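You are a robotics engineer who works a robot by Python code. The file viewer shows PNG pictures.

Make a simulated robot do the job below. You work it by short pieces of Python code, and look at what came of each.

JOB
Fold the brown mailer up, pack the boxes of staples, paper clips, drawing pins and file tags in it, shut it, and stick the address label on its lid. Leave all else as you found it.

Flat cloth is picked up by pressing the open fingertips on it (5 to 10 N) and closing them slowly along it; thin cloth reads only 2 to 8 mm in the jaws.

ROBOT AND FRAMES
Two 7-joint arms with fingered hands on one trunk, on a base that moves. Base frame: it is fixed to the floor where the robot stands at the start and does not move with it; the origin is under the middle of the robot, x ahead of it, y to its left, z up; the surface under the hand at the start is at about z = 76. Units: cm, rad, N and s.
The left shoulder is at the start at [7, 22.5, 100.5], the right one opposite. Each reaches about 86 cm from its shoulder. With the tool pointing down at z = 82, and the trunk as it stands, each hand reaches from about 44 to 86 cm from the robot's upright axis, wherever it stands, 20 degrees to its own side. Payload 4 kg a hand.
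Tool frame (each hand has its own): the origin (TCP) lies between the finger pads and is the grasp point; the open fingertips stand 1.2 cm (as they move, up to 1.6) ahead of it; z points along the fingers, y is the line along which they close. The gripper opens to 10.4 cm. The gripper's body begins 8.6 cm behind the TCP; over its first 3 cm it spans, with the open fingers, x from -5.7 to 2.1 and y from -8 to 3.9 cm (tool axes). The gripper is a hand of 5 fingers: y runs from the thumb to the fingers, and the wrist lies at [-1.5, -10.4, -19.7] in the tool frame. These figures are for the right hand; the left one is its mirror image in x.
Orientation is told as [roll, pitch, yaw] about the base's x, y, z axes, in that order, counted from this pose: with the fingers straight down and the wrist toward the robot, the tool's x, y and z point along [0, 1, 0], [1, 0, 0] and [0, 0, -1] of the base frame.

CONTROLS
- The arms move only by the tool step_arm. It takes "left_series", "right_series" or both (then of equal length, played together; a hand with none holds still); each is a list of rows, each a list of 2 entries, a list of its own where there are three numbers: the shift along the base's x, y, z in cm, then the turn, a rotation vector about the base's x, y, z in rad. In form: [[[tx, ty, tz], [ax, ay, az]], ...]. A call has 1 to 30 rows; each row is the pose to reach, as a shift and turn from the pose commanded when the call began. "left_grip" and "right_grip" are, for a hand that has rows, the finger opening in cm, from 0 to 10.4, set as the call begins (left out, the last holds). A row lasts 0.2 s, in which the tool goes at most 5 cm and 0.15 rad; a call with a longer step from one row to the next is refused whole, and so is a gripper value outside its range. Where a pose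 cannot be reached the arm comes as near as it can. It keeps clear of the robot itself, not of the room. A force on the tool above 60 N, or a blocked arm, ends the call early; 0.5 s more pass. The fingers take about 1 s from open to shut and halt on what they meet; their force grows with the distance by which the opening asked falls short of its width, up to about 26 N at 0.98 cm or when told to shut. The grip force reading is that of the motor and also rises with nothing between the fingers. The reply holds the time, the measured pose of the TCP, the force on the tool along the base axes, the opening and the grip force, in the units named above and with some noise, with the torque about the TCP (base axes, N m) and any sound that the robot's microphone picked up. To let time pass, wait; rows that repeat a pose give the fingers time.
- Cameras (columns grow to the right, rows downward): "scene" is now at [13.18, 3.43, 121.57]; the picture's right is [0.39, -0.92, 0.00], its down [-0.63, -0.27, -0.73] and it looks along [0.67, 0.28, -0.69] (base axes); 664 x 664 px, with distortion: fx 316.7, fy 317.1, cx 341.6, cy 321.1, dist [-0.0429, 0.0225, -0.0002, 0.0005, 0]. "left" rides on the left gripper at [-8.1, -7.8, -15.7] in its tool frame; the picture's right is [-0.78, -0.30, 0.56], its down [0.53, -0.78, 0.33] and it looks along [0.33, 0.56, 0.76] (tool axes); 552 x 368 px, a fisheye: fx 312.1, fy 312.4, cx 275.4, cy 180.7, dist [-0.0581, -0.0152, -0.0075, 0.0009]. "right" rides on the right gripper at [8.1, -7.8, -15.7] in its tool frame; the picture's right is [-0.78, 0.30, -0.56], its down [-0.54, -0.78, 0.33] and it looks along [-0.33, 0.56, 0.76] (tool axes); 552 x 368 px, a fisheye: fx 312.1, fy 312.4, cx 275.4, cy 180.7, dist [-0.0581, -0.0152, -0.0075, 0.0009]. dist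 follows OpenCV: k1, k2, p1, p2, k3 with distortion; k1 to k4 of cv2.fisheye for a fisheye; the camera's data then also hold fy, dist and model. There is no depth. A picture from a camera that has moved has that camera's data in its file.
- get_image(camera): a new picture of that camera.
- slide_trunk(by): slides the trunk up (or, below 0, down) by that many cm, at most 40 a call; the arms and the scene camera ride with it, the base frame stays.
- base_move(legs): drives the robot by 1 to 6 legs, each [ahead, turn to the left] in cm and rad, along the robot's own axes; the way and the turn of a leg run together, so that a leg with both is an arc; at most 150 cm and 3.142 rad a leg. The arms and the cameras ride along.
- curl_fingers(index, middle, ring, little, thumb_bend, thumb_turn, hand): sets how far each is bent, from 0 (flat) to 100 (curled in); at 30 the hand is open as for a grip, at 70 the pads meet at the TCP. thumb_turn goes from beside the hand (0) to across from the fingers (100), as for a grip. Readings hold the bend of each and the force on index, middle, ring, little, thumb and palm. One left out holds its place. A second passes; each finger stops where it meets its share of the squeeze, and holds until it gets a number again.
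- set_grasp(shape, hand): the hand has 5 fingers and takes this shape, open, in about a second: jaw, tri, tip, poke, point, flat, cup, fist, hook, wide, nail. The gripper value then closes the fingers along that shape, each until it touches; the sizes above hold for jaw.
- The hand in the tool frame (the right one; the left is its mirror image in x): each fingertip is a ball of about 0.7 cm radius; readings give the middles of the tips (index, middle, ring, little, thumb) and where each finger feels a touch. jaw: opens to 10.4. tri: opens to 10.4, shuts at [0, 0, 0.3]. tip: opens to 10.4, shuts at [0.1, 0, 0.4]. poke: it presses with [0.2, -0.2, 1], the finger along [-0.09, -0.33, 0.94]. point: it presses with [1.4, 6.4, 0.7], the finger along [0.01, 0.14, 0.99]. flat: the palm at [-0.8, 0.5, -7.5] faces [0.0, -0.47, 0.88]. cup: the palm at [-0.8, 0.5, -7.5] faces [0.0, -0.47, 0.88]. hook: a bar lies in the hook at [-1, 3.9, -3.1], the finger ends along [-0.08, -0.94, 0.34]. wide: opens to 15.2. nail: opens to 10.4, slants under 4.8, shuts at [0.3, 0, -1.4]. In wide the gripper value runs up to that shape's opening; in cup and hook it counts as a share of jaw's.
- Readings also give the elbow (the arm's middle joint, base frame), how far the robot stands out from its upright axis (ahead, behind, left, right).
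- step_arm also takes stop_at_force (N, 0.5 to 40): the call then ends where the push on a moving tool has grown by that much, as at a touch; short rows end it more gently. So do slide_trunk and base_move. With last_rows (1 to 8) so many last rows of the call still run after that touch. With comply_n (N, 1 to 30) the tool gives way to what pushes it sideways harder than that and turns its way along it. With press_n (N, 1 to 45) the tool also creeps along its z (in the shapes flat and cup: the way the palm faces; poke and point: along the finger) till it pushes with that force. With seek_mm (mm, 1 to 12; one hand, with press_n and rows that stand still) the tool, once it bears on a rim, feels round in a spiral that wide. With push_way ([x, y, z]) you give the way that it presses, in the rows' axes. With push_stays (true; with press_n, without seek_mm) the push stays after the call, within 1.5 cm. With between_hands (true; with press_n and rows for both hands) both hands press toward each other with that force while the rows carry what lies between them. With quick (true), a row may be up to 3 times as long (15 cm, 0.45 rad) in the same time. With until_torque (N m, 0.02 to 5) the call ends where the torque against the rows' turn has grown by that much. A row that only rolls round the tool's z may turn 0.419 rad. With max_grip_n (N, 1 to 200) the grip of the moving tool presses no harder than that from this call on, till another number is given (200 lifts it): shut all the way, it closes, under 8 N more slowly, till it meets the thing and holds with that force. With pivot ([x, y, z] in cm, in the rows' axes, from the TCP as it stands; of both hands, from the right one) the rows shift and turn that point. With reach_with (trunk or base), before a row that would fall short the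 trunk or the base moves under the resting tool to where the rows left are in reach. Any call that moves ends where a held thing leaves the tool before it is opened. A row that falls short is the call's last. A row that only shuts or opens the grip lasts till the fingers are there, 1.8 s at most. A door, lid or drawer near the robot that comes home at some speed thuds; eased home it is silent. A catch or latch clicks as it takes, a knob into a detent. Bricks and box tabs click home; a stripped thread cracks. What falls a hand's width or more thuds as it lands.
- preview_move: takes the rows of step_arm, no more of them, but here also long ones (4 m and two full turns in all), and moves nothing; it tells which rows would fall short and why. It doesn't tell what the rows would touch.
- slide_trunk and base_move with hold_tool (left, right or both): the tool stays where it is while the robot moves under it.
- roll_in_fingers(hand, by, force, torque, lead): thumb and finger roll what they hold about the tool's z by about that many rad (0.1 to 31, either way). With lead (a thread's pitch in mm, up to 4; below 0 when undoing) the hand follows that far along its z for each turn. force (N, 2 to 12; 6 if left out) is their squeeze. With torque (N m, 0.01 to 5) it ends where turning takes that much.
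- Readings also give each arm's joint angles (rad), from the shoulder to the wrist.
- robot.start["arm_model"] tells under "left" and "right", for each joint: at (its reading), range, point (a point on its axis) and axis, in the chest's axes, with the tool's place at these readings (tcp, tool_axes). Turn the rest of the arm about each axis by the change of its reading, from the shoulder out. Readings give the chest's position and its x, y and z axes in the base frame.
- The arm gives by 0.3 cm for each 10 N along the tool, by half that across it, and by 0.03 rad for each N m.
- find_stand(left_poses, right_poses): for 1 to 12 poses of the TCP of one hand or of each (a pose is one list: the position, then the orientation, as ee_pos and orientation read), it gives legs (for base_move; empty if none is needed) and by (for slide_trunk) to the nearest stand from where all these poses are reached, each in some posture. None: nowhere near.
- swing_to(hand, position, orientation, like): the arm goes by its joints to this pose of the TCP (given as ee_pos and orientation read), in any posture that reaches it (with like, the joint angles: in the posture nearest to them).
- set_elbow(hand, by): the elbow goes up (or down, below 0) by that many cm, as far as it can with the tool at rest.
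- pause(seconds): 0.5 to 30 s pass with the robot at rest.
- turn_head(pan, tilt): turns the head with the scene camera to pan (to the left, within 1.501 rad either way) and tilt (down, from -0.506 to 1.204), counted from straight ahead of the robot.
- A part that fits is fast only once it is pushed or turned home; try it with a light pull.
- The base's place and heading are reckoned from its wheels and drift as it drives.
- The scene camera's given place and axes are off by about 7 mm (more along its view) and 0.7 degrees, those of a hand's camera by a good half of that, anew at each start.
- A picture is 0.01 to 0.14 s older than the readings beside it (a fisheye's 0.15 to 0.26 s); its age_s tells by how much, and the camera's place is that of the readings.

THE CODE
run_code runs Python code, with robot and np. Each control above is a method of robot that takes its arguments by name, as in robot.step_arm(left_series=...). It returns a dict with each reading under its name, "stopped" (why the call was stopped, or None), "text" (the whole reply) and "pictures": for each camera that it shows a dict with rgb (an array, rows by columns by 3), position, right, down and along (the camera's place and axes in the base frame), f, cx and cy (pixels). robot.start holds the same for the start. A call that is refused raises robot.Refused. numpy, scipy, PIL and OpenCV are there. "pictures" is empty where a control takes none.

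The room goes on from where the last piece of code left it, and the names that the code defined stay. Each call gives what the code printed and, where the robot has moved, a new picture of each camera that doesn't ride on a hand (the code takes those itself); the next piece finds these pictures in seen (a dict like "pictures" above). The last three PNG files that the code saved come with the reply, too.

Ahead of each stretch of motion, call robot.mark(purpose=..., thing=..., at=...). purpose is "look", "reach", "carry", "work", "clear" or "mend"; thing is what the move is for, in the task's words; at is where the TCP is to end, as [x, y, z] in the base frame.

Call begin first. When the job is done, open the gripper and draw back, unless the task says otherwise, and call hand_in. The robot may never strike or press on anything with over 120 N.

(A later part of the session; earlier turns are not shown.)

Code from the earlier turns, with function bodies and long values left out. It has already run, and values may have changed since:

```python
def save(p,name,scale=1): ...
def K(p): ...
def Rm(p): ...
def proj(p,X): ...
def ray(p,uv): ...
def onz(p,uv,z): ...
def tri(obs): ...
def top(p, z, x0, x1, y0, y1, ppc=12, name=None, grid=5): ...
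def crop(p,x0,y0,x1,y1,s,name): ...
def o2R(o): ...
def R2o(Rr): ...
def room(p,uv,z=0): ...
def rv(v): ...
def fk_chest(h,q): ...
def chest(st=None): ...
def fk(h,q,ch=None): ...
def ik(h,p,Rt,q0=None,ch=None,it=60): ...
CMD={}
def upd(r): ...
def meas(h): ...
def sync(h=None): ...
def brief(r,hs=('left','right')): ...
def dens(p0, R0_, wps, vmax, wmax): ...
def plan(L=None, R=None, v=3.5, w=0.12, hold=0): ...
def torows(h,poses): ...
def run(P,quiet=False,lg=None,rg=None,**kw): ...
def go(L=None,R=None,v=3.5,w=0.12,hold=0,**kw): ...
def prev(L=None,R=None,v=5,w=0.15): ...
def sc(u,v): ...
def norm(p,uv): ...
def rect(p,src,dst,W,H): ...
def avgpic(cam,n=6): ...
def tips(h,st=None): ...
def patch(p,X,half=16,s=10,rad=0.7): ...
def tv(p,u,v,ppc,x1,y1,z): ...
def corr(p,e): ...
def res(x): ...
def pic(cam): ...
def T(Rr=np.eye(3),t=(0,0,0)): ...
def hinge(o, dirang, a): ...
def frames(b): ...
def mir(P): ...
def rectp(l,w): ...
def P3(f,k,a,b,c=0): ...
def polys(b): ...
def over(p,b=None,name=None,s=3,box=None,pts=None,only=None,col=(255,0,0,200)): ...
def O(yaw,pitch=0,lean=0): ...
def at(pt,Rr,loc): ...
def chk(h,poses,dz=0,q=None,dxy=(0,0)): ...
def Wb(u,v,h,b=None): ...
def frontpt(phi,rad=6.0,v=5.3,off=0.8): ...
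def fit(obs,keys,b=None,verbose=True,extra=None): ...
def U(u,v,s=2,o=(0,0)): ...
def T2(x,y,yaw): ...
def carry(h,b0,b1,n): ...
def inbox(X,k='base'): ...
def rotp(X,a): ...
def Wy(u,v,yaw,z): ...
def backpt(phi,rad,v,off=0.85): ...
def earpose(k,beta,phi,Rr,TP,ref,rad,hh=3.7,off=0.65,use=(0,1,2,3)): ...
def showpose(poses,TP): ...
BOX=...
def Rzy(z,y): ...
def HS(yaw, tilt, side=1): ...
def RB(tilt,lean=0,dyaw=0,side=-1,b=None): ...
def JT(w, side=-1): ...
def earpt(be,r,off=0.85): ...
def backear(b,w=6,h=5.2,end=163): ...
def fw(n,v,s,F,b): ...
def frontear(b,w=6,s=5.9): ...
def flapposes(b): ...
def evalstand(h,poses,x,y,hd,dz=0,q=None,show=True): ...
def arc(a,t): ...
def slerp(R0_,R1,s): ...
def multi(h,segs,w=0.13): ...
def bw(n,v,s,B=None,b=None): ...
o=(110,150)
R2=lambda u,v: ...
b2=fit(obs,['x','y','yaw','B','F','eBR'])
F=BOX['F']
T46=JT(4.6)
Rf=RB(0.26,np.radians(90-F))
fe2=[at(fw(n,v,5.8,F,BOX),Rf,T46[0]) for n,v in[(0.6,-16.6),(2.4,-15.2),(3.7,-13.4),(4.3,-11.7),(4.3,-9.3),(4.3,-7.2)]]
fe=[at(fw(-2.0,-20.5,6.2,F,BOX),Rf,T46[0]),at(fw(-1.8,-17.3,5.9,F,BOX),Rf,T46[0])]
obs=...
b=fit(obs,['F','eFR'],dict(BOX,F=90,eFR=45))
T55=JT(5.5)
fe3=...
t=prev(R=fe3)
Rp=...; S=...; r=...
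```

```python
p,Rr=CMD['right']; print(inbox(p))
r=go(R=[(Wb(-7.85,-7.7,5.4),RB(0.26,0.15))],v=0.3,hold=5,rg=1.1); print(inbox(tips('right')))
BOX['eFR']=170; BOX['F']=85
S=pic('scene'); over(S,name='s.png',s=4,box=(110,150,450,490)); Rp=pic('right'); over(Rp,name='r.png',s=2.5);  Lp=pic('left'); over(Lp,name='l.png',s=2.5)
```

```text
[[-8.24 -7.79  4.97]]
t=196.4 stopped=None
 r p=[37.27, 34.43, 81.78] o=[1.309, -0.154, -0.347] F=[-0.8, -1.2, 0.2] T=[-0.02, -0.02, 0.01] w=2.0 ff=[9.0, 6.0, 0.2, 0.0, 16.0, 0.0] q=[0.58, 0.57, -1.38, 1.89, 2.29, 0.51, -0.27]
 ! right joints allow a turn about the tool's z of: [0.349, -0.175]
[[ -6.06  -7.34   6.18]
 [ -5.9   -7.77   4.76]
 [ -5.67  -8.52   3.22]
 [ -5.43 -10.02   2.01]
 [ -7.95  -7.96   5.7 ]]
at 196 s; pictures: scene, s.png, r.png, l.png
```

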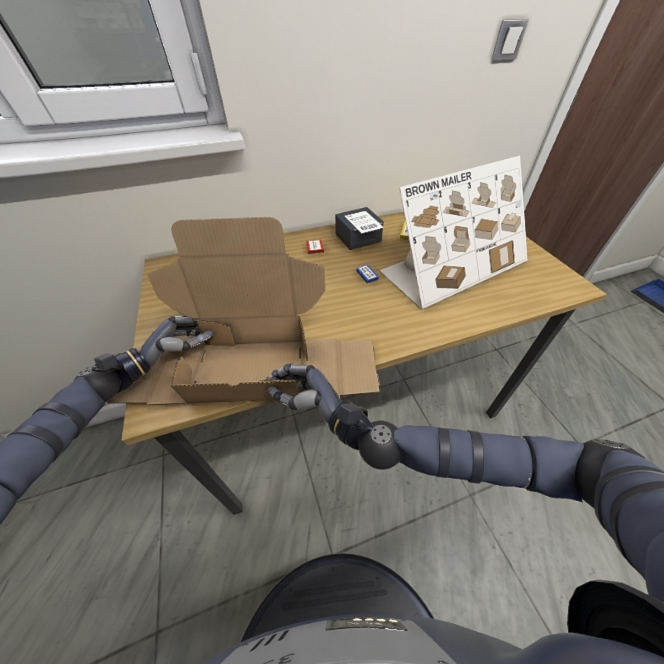

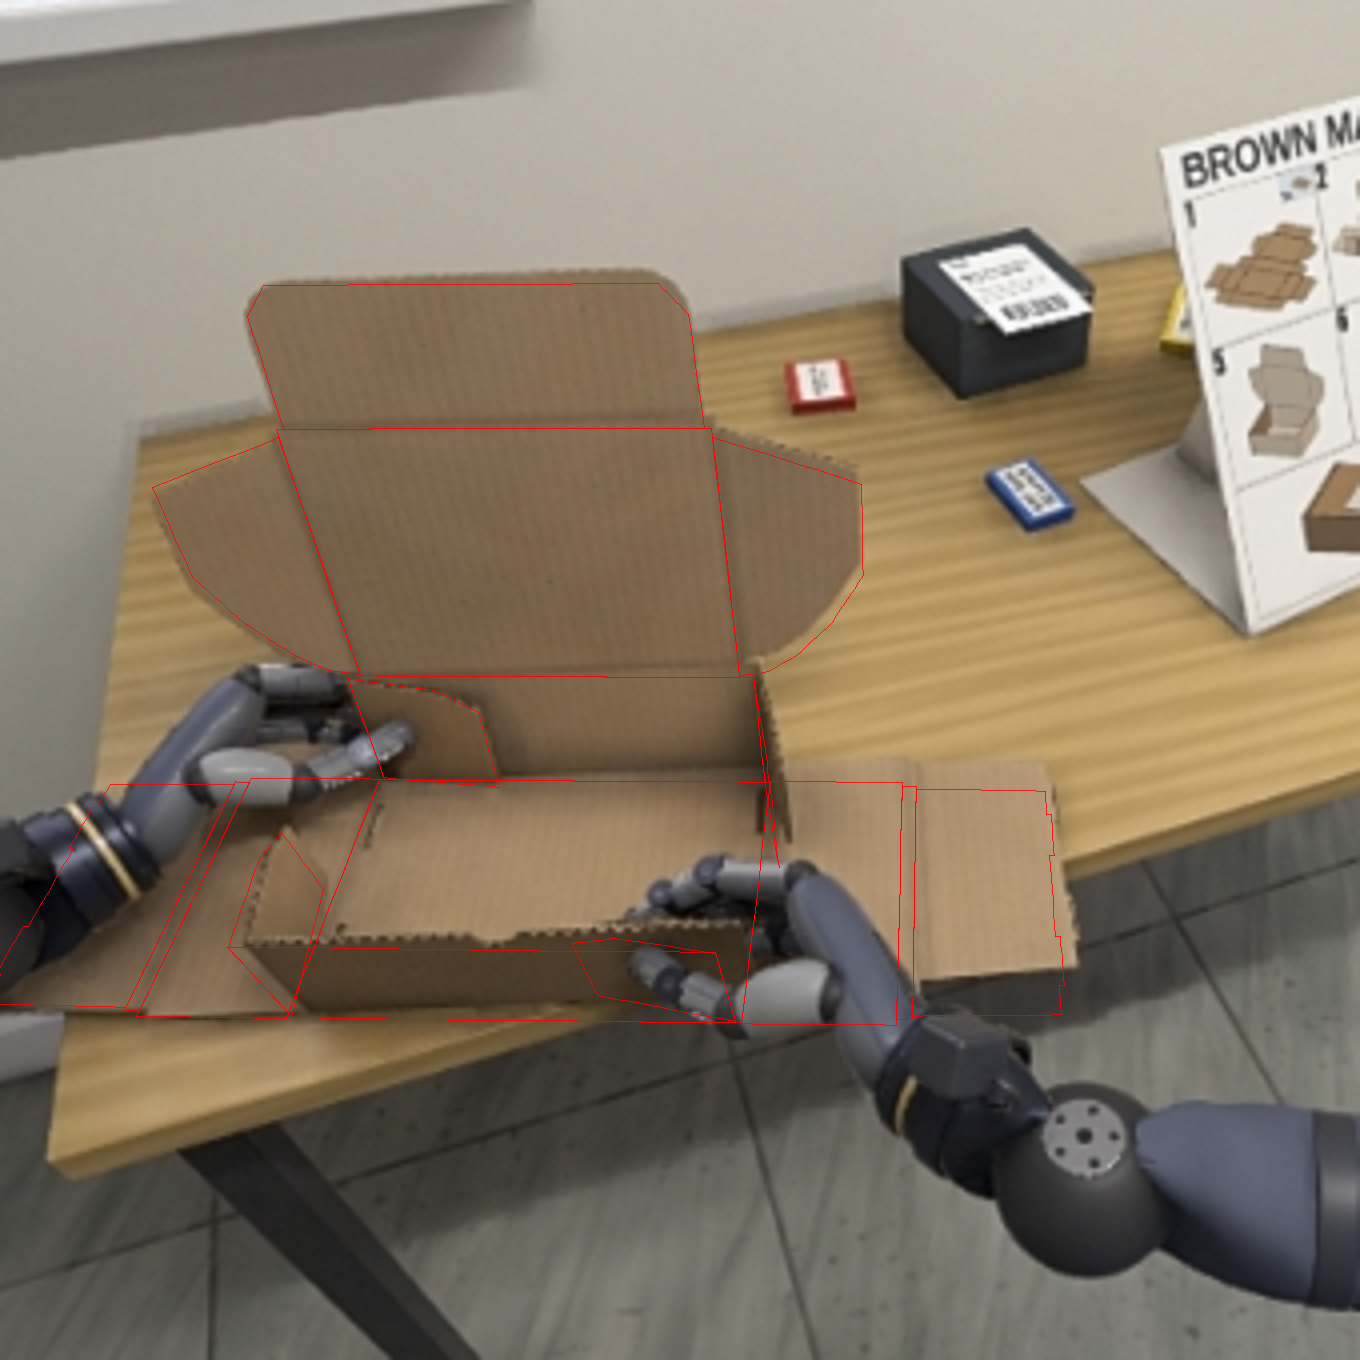

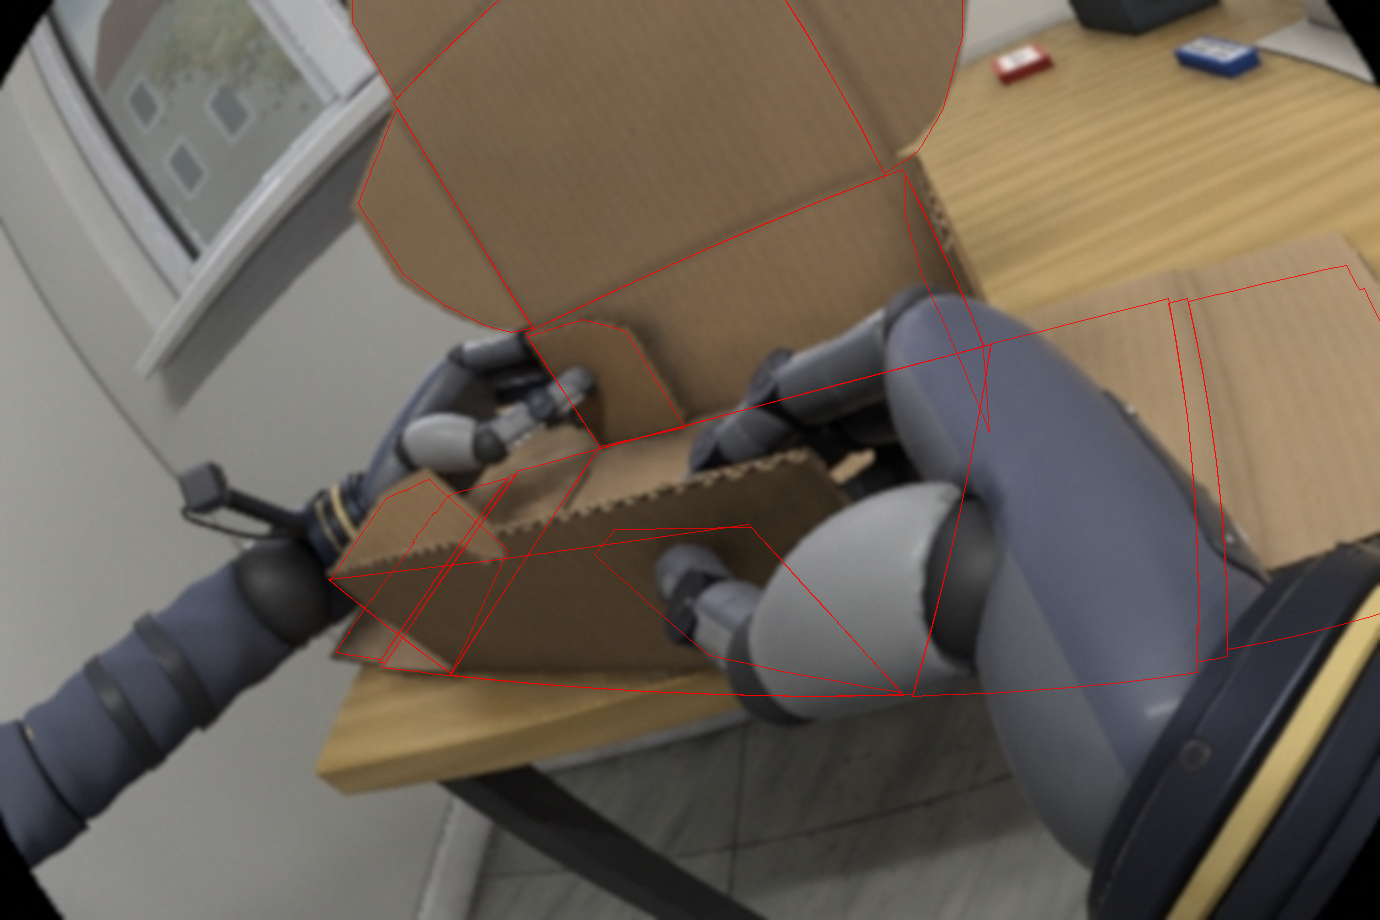

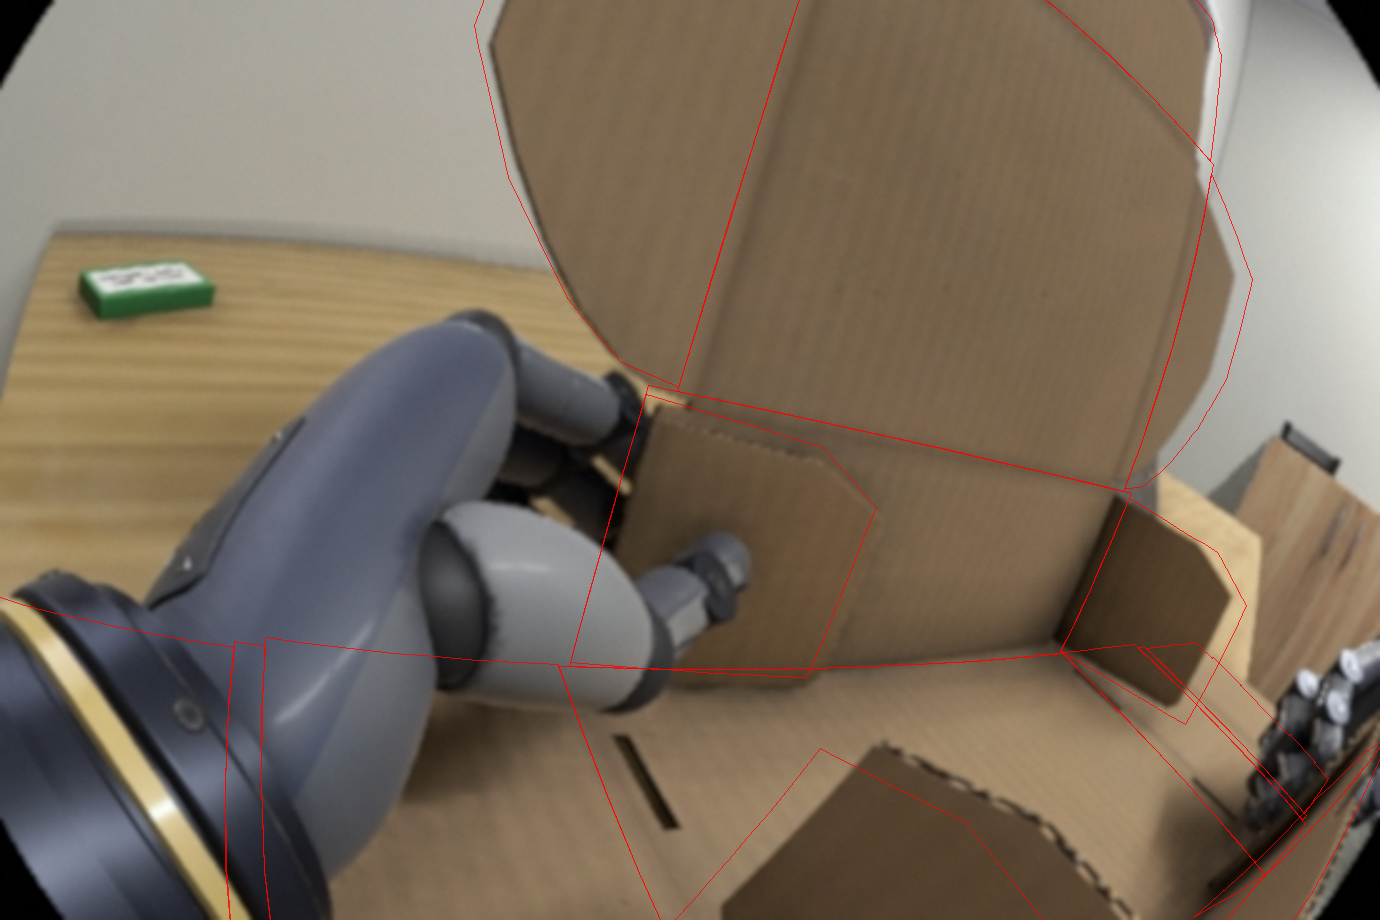

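```python
obs=[(S,'sLB',U(373,824,4,o)),(S,'irf',U(1077,966,4,o)),(S,'irb',U(1047,761,4,o)),(S,'ll',U(280,423,4,o)),(S,'lr',U(708,417,4,o)),(S,'Ftl',U(246,943,4,o)),(S,'Ftr',U(741,922,4,o)),(S,'hl',U(356,674,4,o)),(S,('eBR',7.2,0.3),U(790,840,4,o)),(S,('L',7.7,7.8),U(147,1016,4,o)),(S,'br',U(770,765,4,o))]
obs+=[(Lp,'sLB',R2(648,783)),(Lp,'br',R2(1055,642)),(Lp,'hr',R2(1115,487))]
b=fit(obs,['x','y','yaw','B','F','z','rx','ry','eBR'])
over(S,b,name='s.png',s=4,box=(110,150,450,490)); over(Lp,b,name='l.png',s=2.5); brief(r,['left'])
```

```text
{'x': 47.15, 'y': 38.379, 'yaw': -0.284, 'B': 84.477, 'F': 82.771, 'z': 76.701, 'rx': -0.005, 'ry': 0.058, 'eBR': 78.215} res [2.6 1.4 1.  2.  0.9 0.9 0.2 1.7 2.7 2.4 1.3 1.2 0.6 3.1]
t=196.4 stopped=None
 l p=[56.93, 44.92, 79.77] o=[-1.158, -0.39, -0.236] F=[1.9, 1.2, 15.5] T=[-0.12, -0.04, -0.02] w=0.92 ff=[16.1, 8.6, 0.0, 0.0, 25.5, 0.0] q=[0.55, 0.74, -0.72, 1.09, -0.39, 0.72, 2.22]
 ! right joints allow a turn about the tool's z of: [0.349, -0.175]
at 196 s; pictures: s.png, l.png
```

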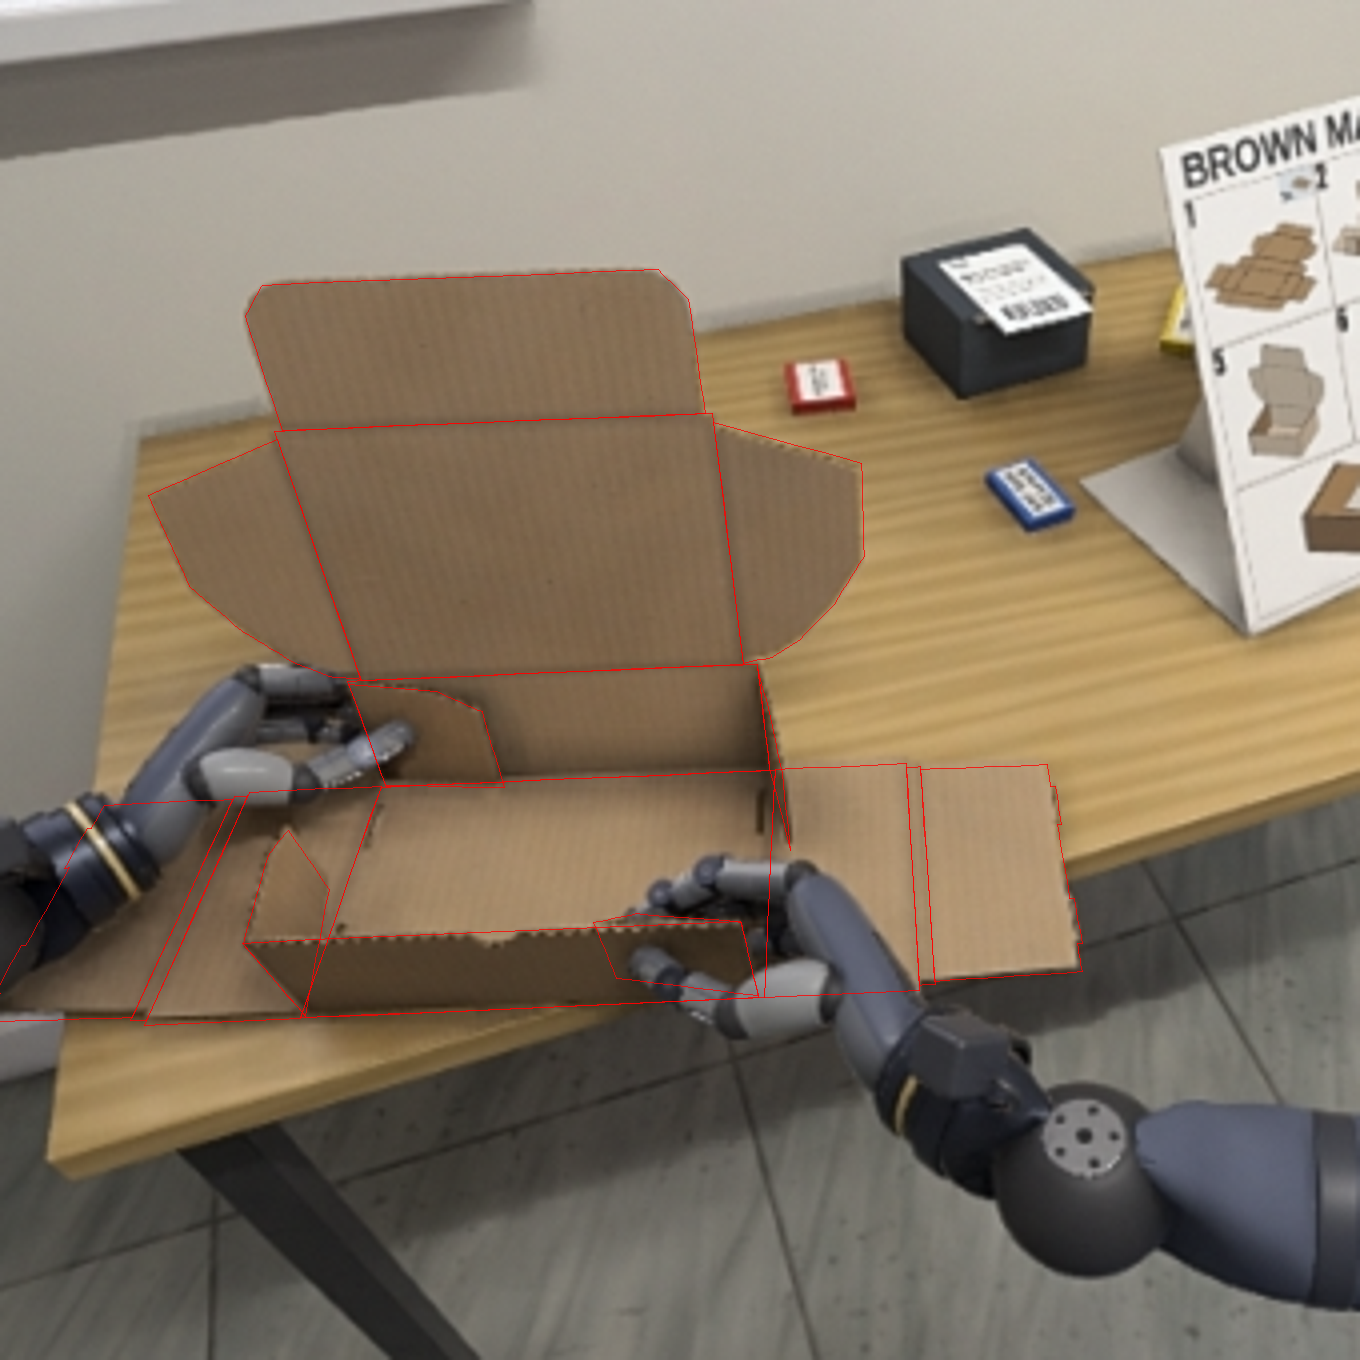

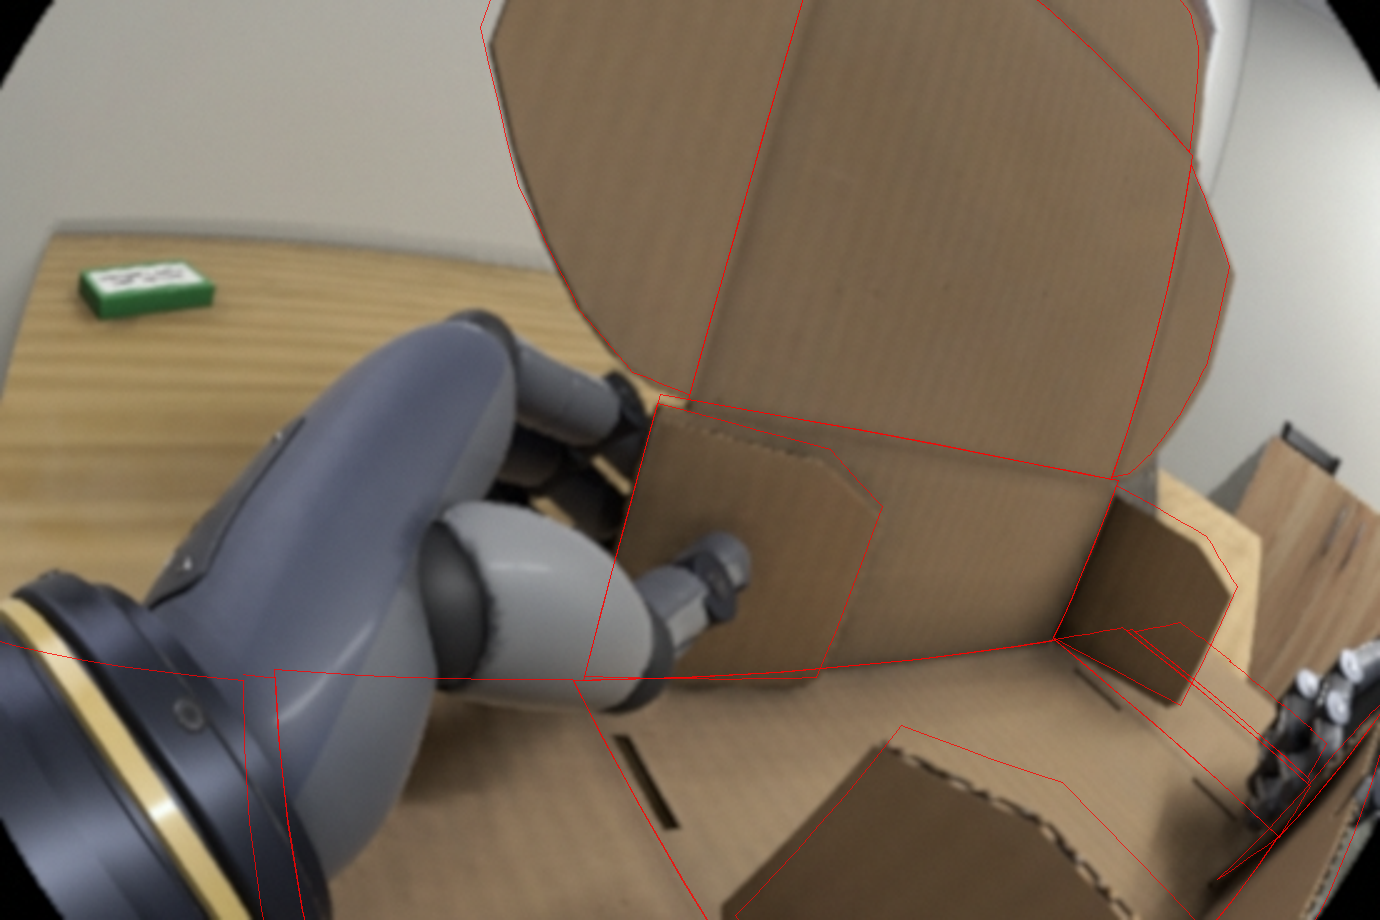

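```python
sync('left'); p0,R0_=CMD['left']; YB=-0.3
robot.mark(purpose='work',thing='back wall of the mailer',at=list(p0.round(1)))
r=go(L=[(p0+rv([0,0,YB])@[-0.4,0,0],R0_)],v=0.2,hold=1,press_n=17,push_way=[0,0,-1],push_stays=True)
BOX.update(x=47.3,y=38.6,yaw=-0.295,B=85,F=76,eFR=95)
pw=[(Wb(-8.2,-8.5,5.3),RB(0.26,0.18)),(Wb(-8.2,-14,5.6),RB(0.26,0.18)),at(Wb(-4.5,-29.6,5.5),RB(0.2,0.1),JT(7)[0])]
t=prev(R=pw)
robot.mark(purpose='reach',thing='right side flap of the mailer',at=list(pw[-1][0].round(1)))
if 'short' not in t:
    r=run(multi('right',[(pw[:1],0.2),(pw[1:2],1.5),(pw[2:],3.2)]),rg=7); brief(r,['left'])
    S=pic('scene'); over(S,name='s.png',s=4,box=(110,150,450,490)); Rp=pic('right'); over(Rp,name='r.png',s=2.5);  Lp=pic('left'); over(Lp,name='l.png',s=2.5)
```

```text
t=197.6 stopped=None
 l p=[56.66, 45.02, 79.69] o=[-1.154, -0.393, -0.235] F=[4.7, -2.0, 14.5] T=[-0.11, -0.22, 0.0] w=0.98 ff=[12.5, 9.1, 0.1, 0.0, 17.6, 0.1] q=[0.53, 0.75, -0.72, 1.11, -0.39, 0.72, 2.22]
 ! left joints allow a turn about the tool's z of: [0.698, -0.524]
every row is in reach
right fingertips at the last pose, as now bent (base frame): [[32.0, 12.3, 81.6], [31.9, 11.9, 80.0], [31.9, 11.2, 78.5], [31.6, 9.8, 77.1], [30.0, 12.5, 81.0]]
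t=201.9 stopped=None
 r p=[30.26, 12.19, 80.93] o=[1.363, -0.103, -0.298] F=[0.6, 0.1, -0.4] T=[0.01, -0.02, -0.01] w=6.96 ff=[0.1, 0.0, 0.0, 0.1, 0.2, 0.0] q=[0.52, 1.18, -1.35, 1.9, 0.97, 0.46, 1.3]
 ! right joints allow a turn about the tool's z of: [0.349, -6.283]
t=201.9 stopped=None
 l p=[56.62, 45.04, 79.65] o=[-1.157, -0.394, -0.236] F=[3.5, -0.2, 16.2] T=[-0.12, -0.19, -0.04] w=0.99 ff=[12.0, 10.6, 0.0, 0.0, 20.1, 0.1] q=[0.53, 0.75, -0.72, 1.11, -0.39, 0.72, 2.22]
 ! right joints allow a turn about the tool's z of: [0.349, -6.283]
at 202 s; pictures: scene, s.png, r.png, l.png
```

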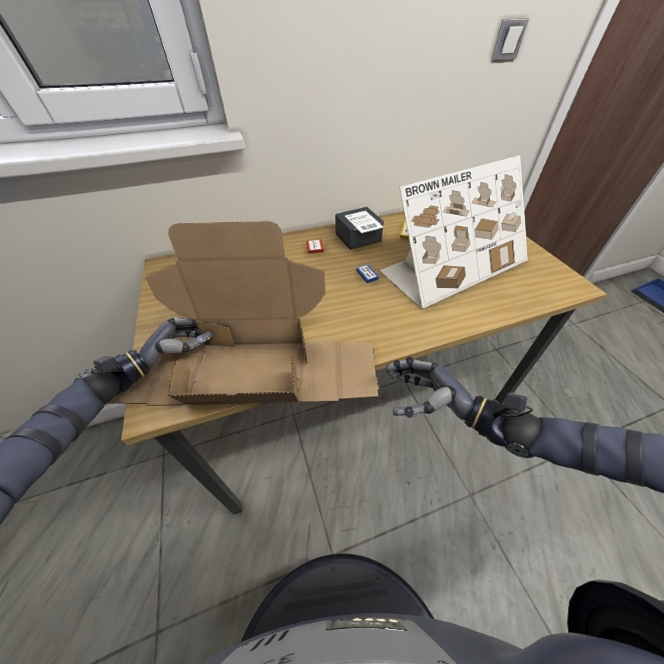

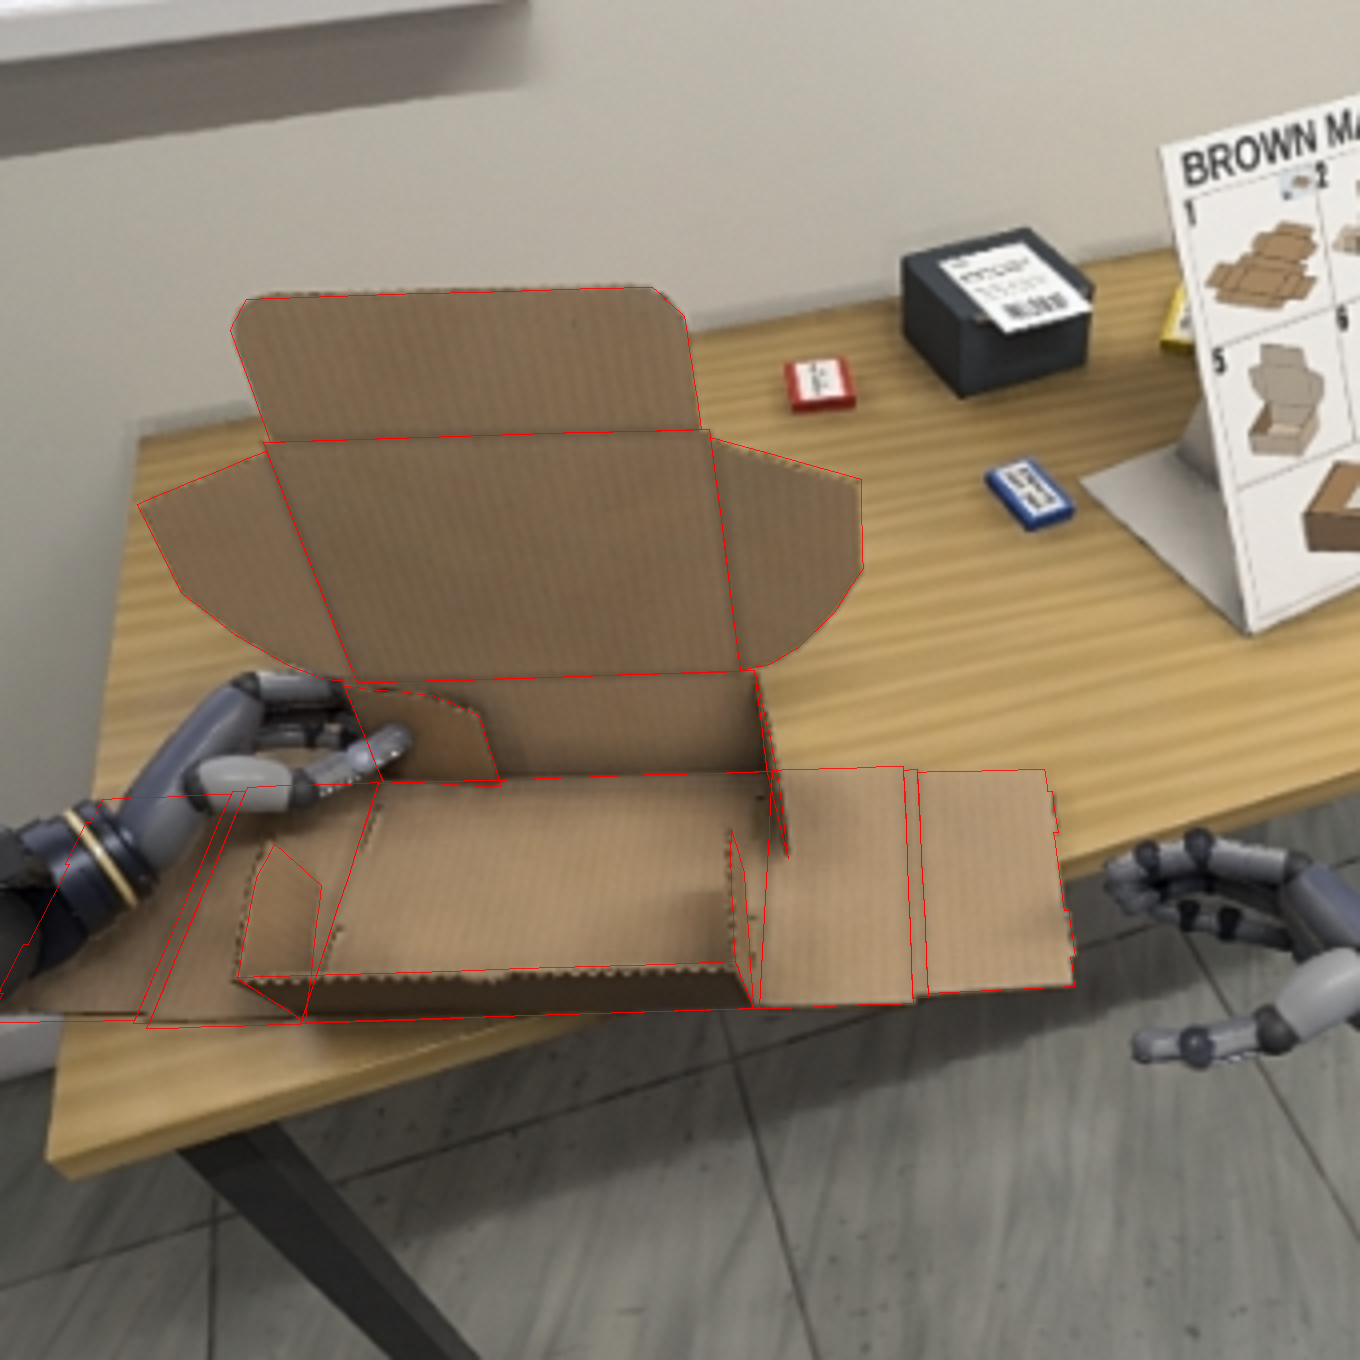

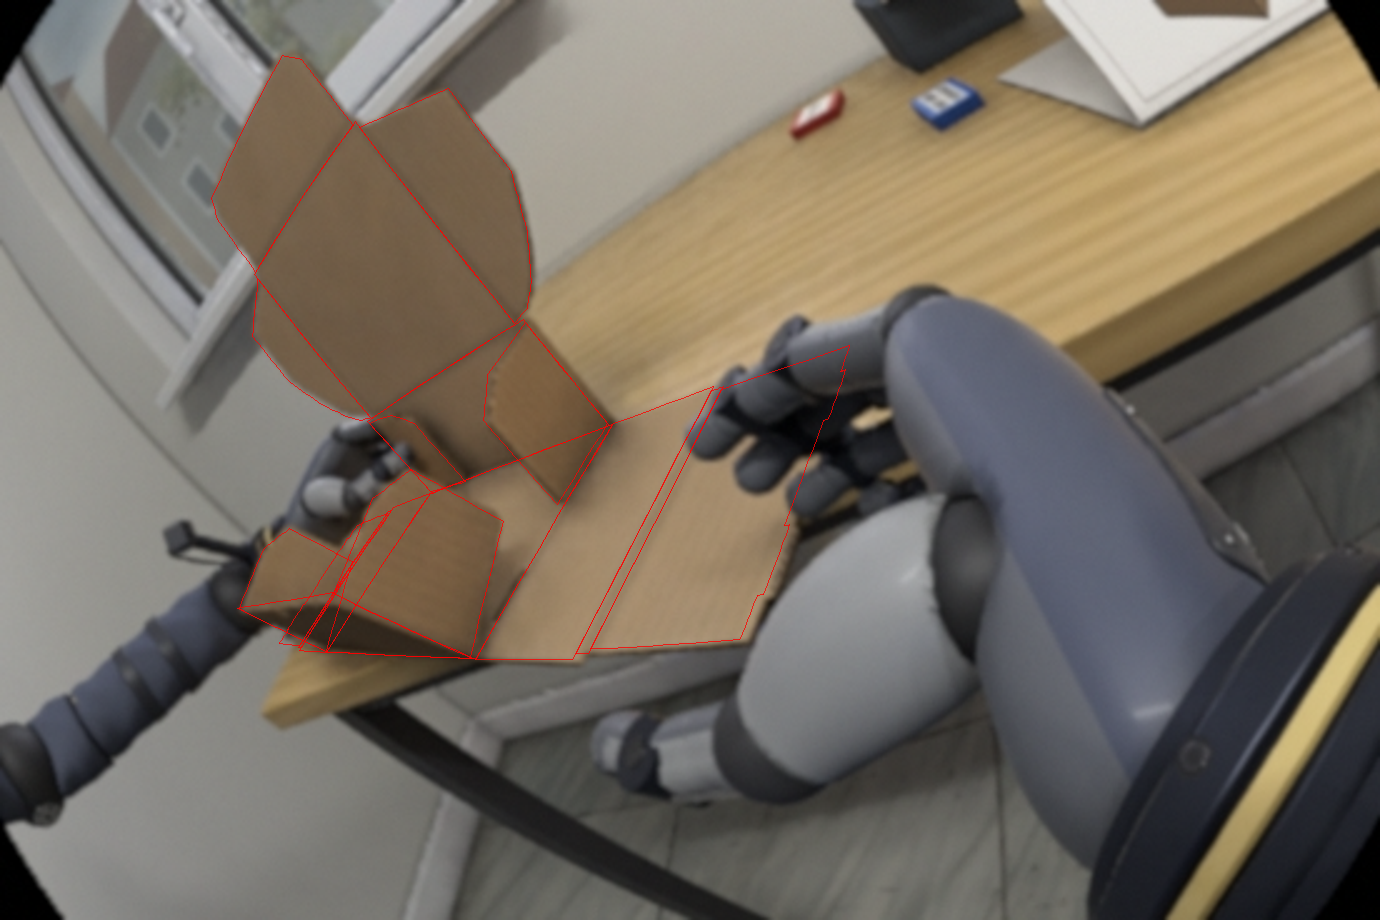

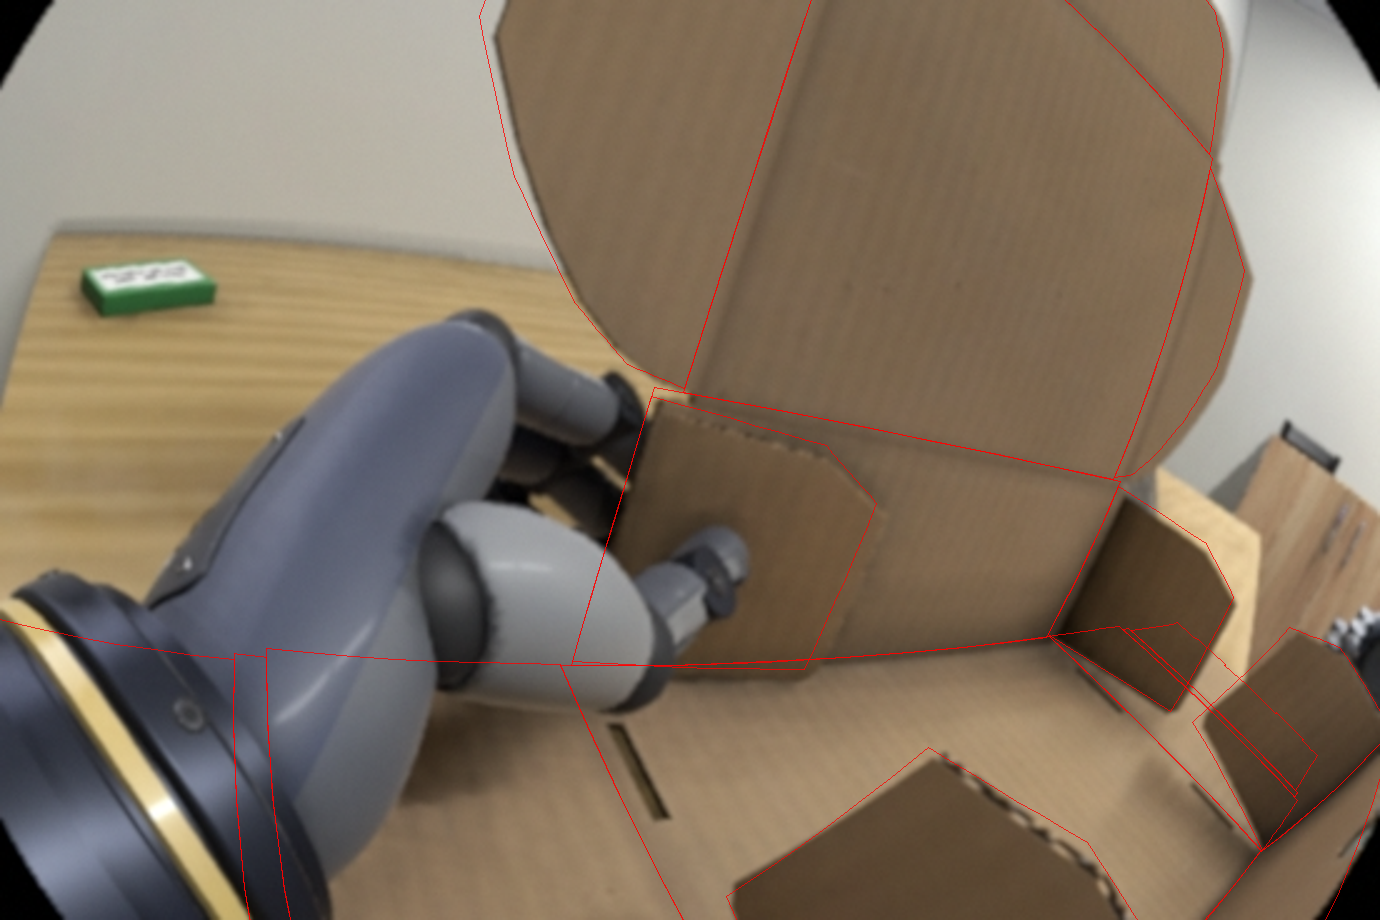

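```python
BOX.update(F=75,eFR=94,eBR=78); T10=JT(10.4); T10[:,2]-=0.12
def flap(al,u,tl,ln,r=13.8,d=1.0,T_=None,side=-1):
    a=np.radians(al); T_=T10 if T_ is None else T_
    return at(Wb(u,side*(11.5+r*np.cos(a)+d*np.sin(a)),r*np.sin(a)-d*np.cos(a)),RB(tl,ln,side=side),T_[0])
A=[at(Wb(-2.3,-29.4,-0.5),RB(0.1,0),T10[0]),at(Wb(-2.1,-28.6,-2.1),RB(0.1,0),T10[0]),at(Wb(-2.0,-25.3,-2.0),RB(0.1,0),T10[0])]
Bp=[flap(5,-2.0,0.1,0),flap(20,-2.0,0.15,0.03),flap(35,-1.8,0.2,0.1),flap(50,-1.5,0.25,0.2)]
showpose(A+Bp,T10); print([ (p+Rr@T10[0]).round(1) for p,Rr in A])
t=prev(R=A+Bp)
robot.mark(purpose='work',thing='right side flap of the mailer',at=list(Bp[-1][0].round(1)))
if 'short' not in t:
    r=run(multi('right',[(A,2.0),(Bp,1.3)]),rg=10.4); brief(r,['left']); print(inbox(tips('right')))
    BOX.update(R=43,R1=8,R2=8)
    S=pic('scene'); over(S,name='s.png',s=4,box=(110,150,450,490)); Rp=pic('right'); over(Rp,name='r.png',s=2.5);  Lp=pic('left'); over(Lp,name='l.png',s=2.5)
```

```text
[[-2.3, -29.4, -0.4], [-2.3, -29.6, -2.1], [-2.2, -30.1, -3.6], [-2.2, -31.9, -5.0], [-14.0, -29.5, -1.0]]
[[-2.1, -28.6, -2.0], [-2.1, -28.8, -3.7], [-2.0, -29.3, -5.2], [-2.0, -31.1, -6.6], [-13.8, -28.7, -2.6]]
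[[-2.0, -25.3, -1.9], [-2.0, -25.5, -3.6], [-1.9, -26.0, -5.2], [-1.9, -27.8, -6.5], [-13.8, -25.4, -2.5]]
[[-2.0, -25.3, 0.3], [-2.0, -25.6, -1.4], [-1.9, -26.0, -2.9], [-1.9, -27.9, -4.3], [-13.8, -25.4, -0.3]]
[[-2.0, -24.8, 3.9], [-2.0, -25.1, 2.2], [-1.8, -25.7, 0.7], [-1.8, -27.6, -0.6], [-13.7, -25.0, 2.9]]
[[-1.8, -23.4, 7.2], [-1.6, -23.8, 5.5], [-1.4, -24.4, 4.1], [-1.3, -26.4, 2.9], [-13.4, -23.6, 5.4]]
[[-1.5, -21.1, 10.0], [-1.2, -21.6, 8.4], [-0.8, -22.3, 7.0], [-0.6, -24.3, 5.9], [-12.9, -21.3, 7.1]]
[array([36.6, 11.1, 75.8]), array([37. , 11.8, 74.2]), array([38. , 15. , 74.3])]
every row is in reach
right fingertips at the last pose, as now bent (base frame): [[38.1, 19.5, 85.9], [38.3, 19.0, 84.3], [38.4, 18.1, 82.9], [38.3, 16.4, 81.7], [30.2, 21.6, 83.7]]
t=205.8 stopped=None
 r p=[34.18, 20.1, 84.57] o=[1.321, -0.194, -0.296] F=[-0.6, -0.6, -1.1] T=[0.02, 0.0, -0.03] w=9.89 ff=[0.9, 0.0, 0.0, 0.0, 0.0, 0.0] q=[0.23, 0.9, -0.86, 2.0, 1.35, 0.07, 0.66]
 ! right joints allow a turn about the tool's z of: [0.0, 0.0]
t=205.8 stopped=None
 l p=[56.64, 45.04, 79.51] o=[-1.158, -0.391, -0.237] F=[2.7, 0.6, 15.6] T=[-0.12, -0.15, -0.06] w=1.0 ff=[12.1, 13.2, 0.0, 0.0, 23.3, 0.0] q=[0.53, 0.75, -0.72, 1.1, -0.39, 0.72, 2.22]
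 ! right joints allow a turn about the tool's z of: [0.0, 0.0]
[[ -1.28 -21.16  10.13]
 [ -1.12 -21.41   8.37]
 [ -0.86 -22.17   7.02]
 [ -0.89 -24.45   5.83]
 [-12.99 -21.45   7.2 ]]
at 206 s; pictures: scene, s.png, r.png, l.png
```

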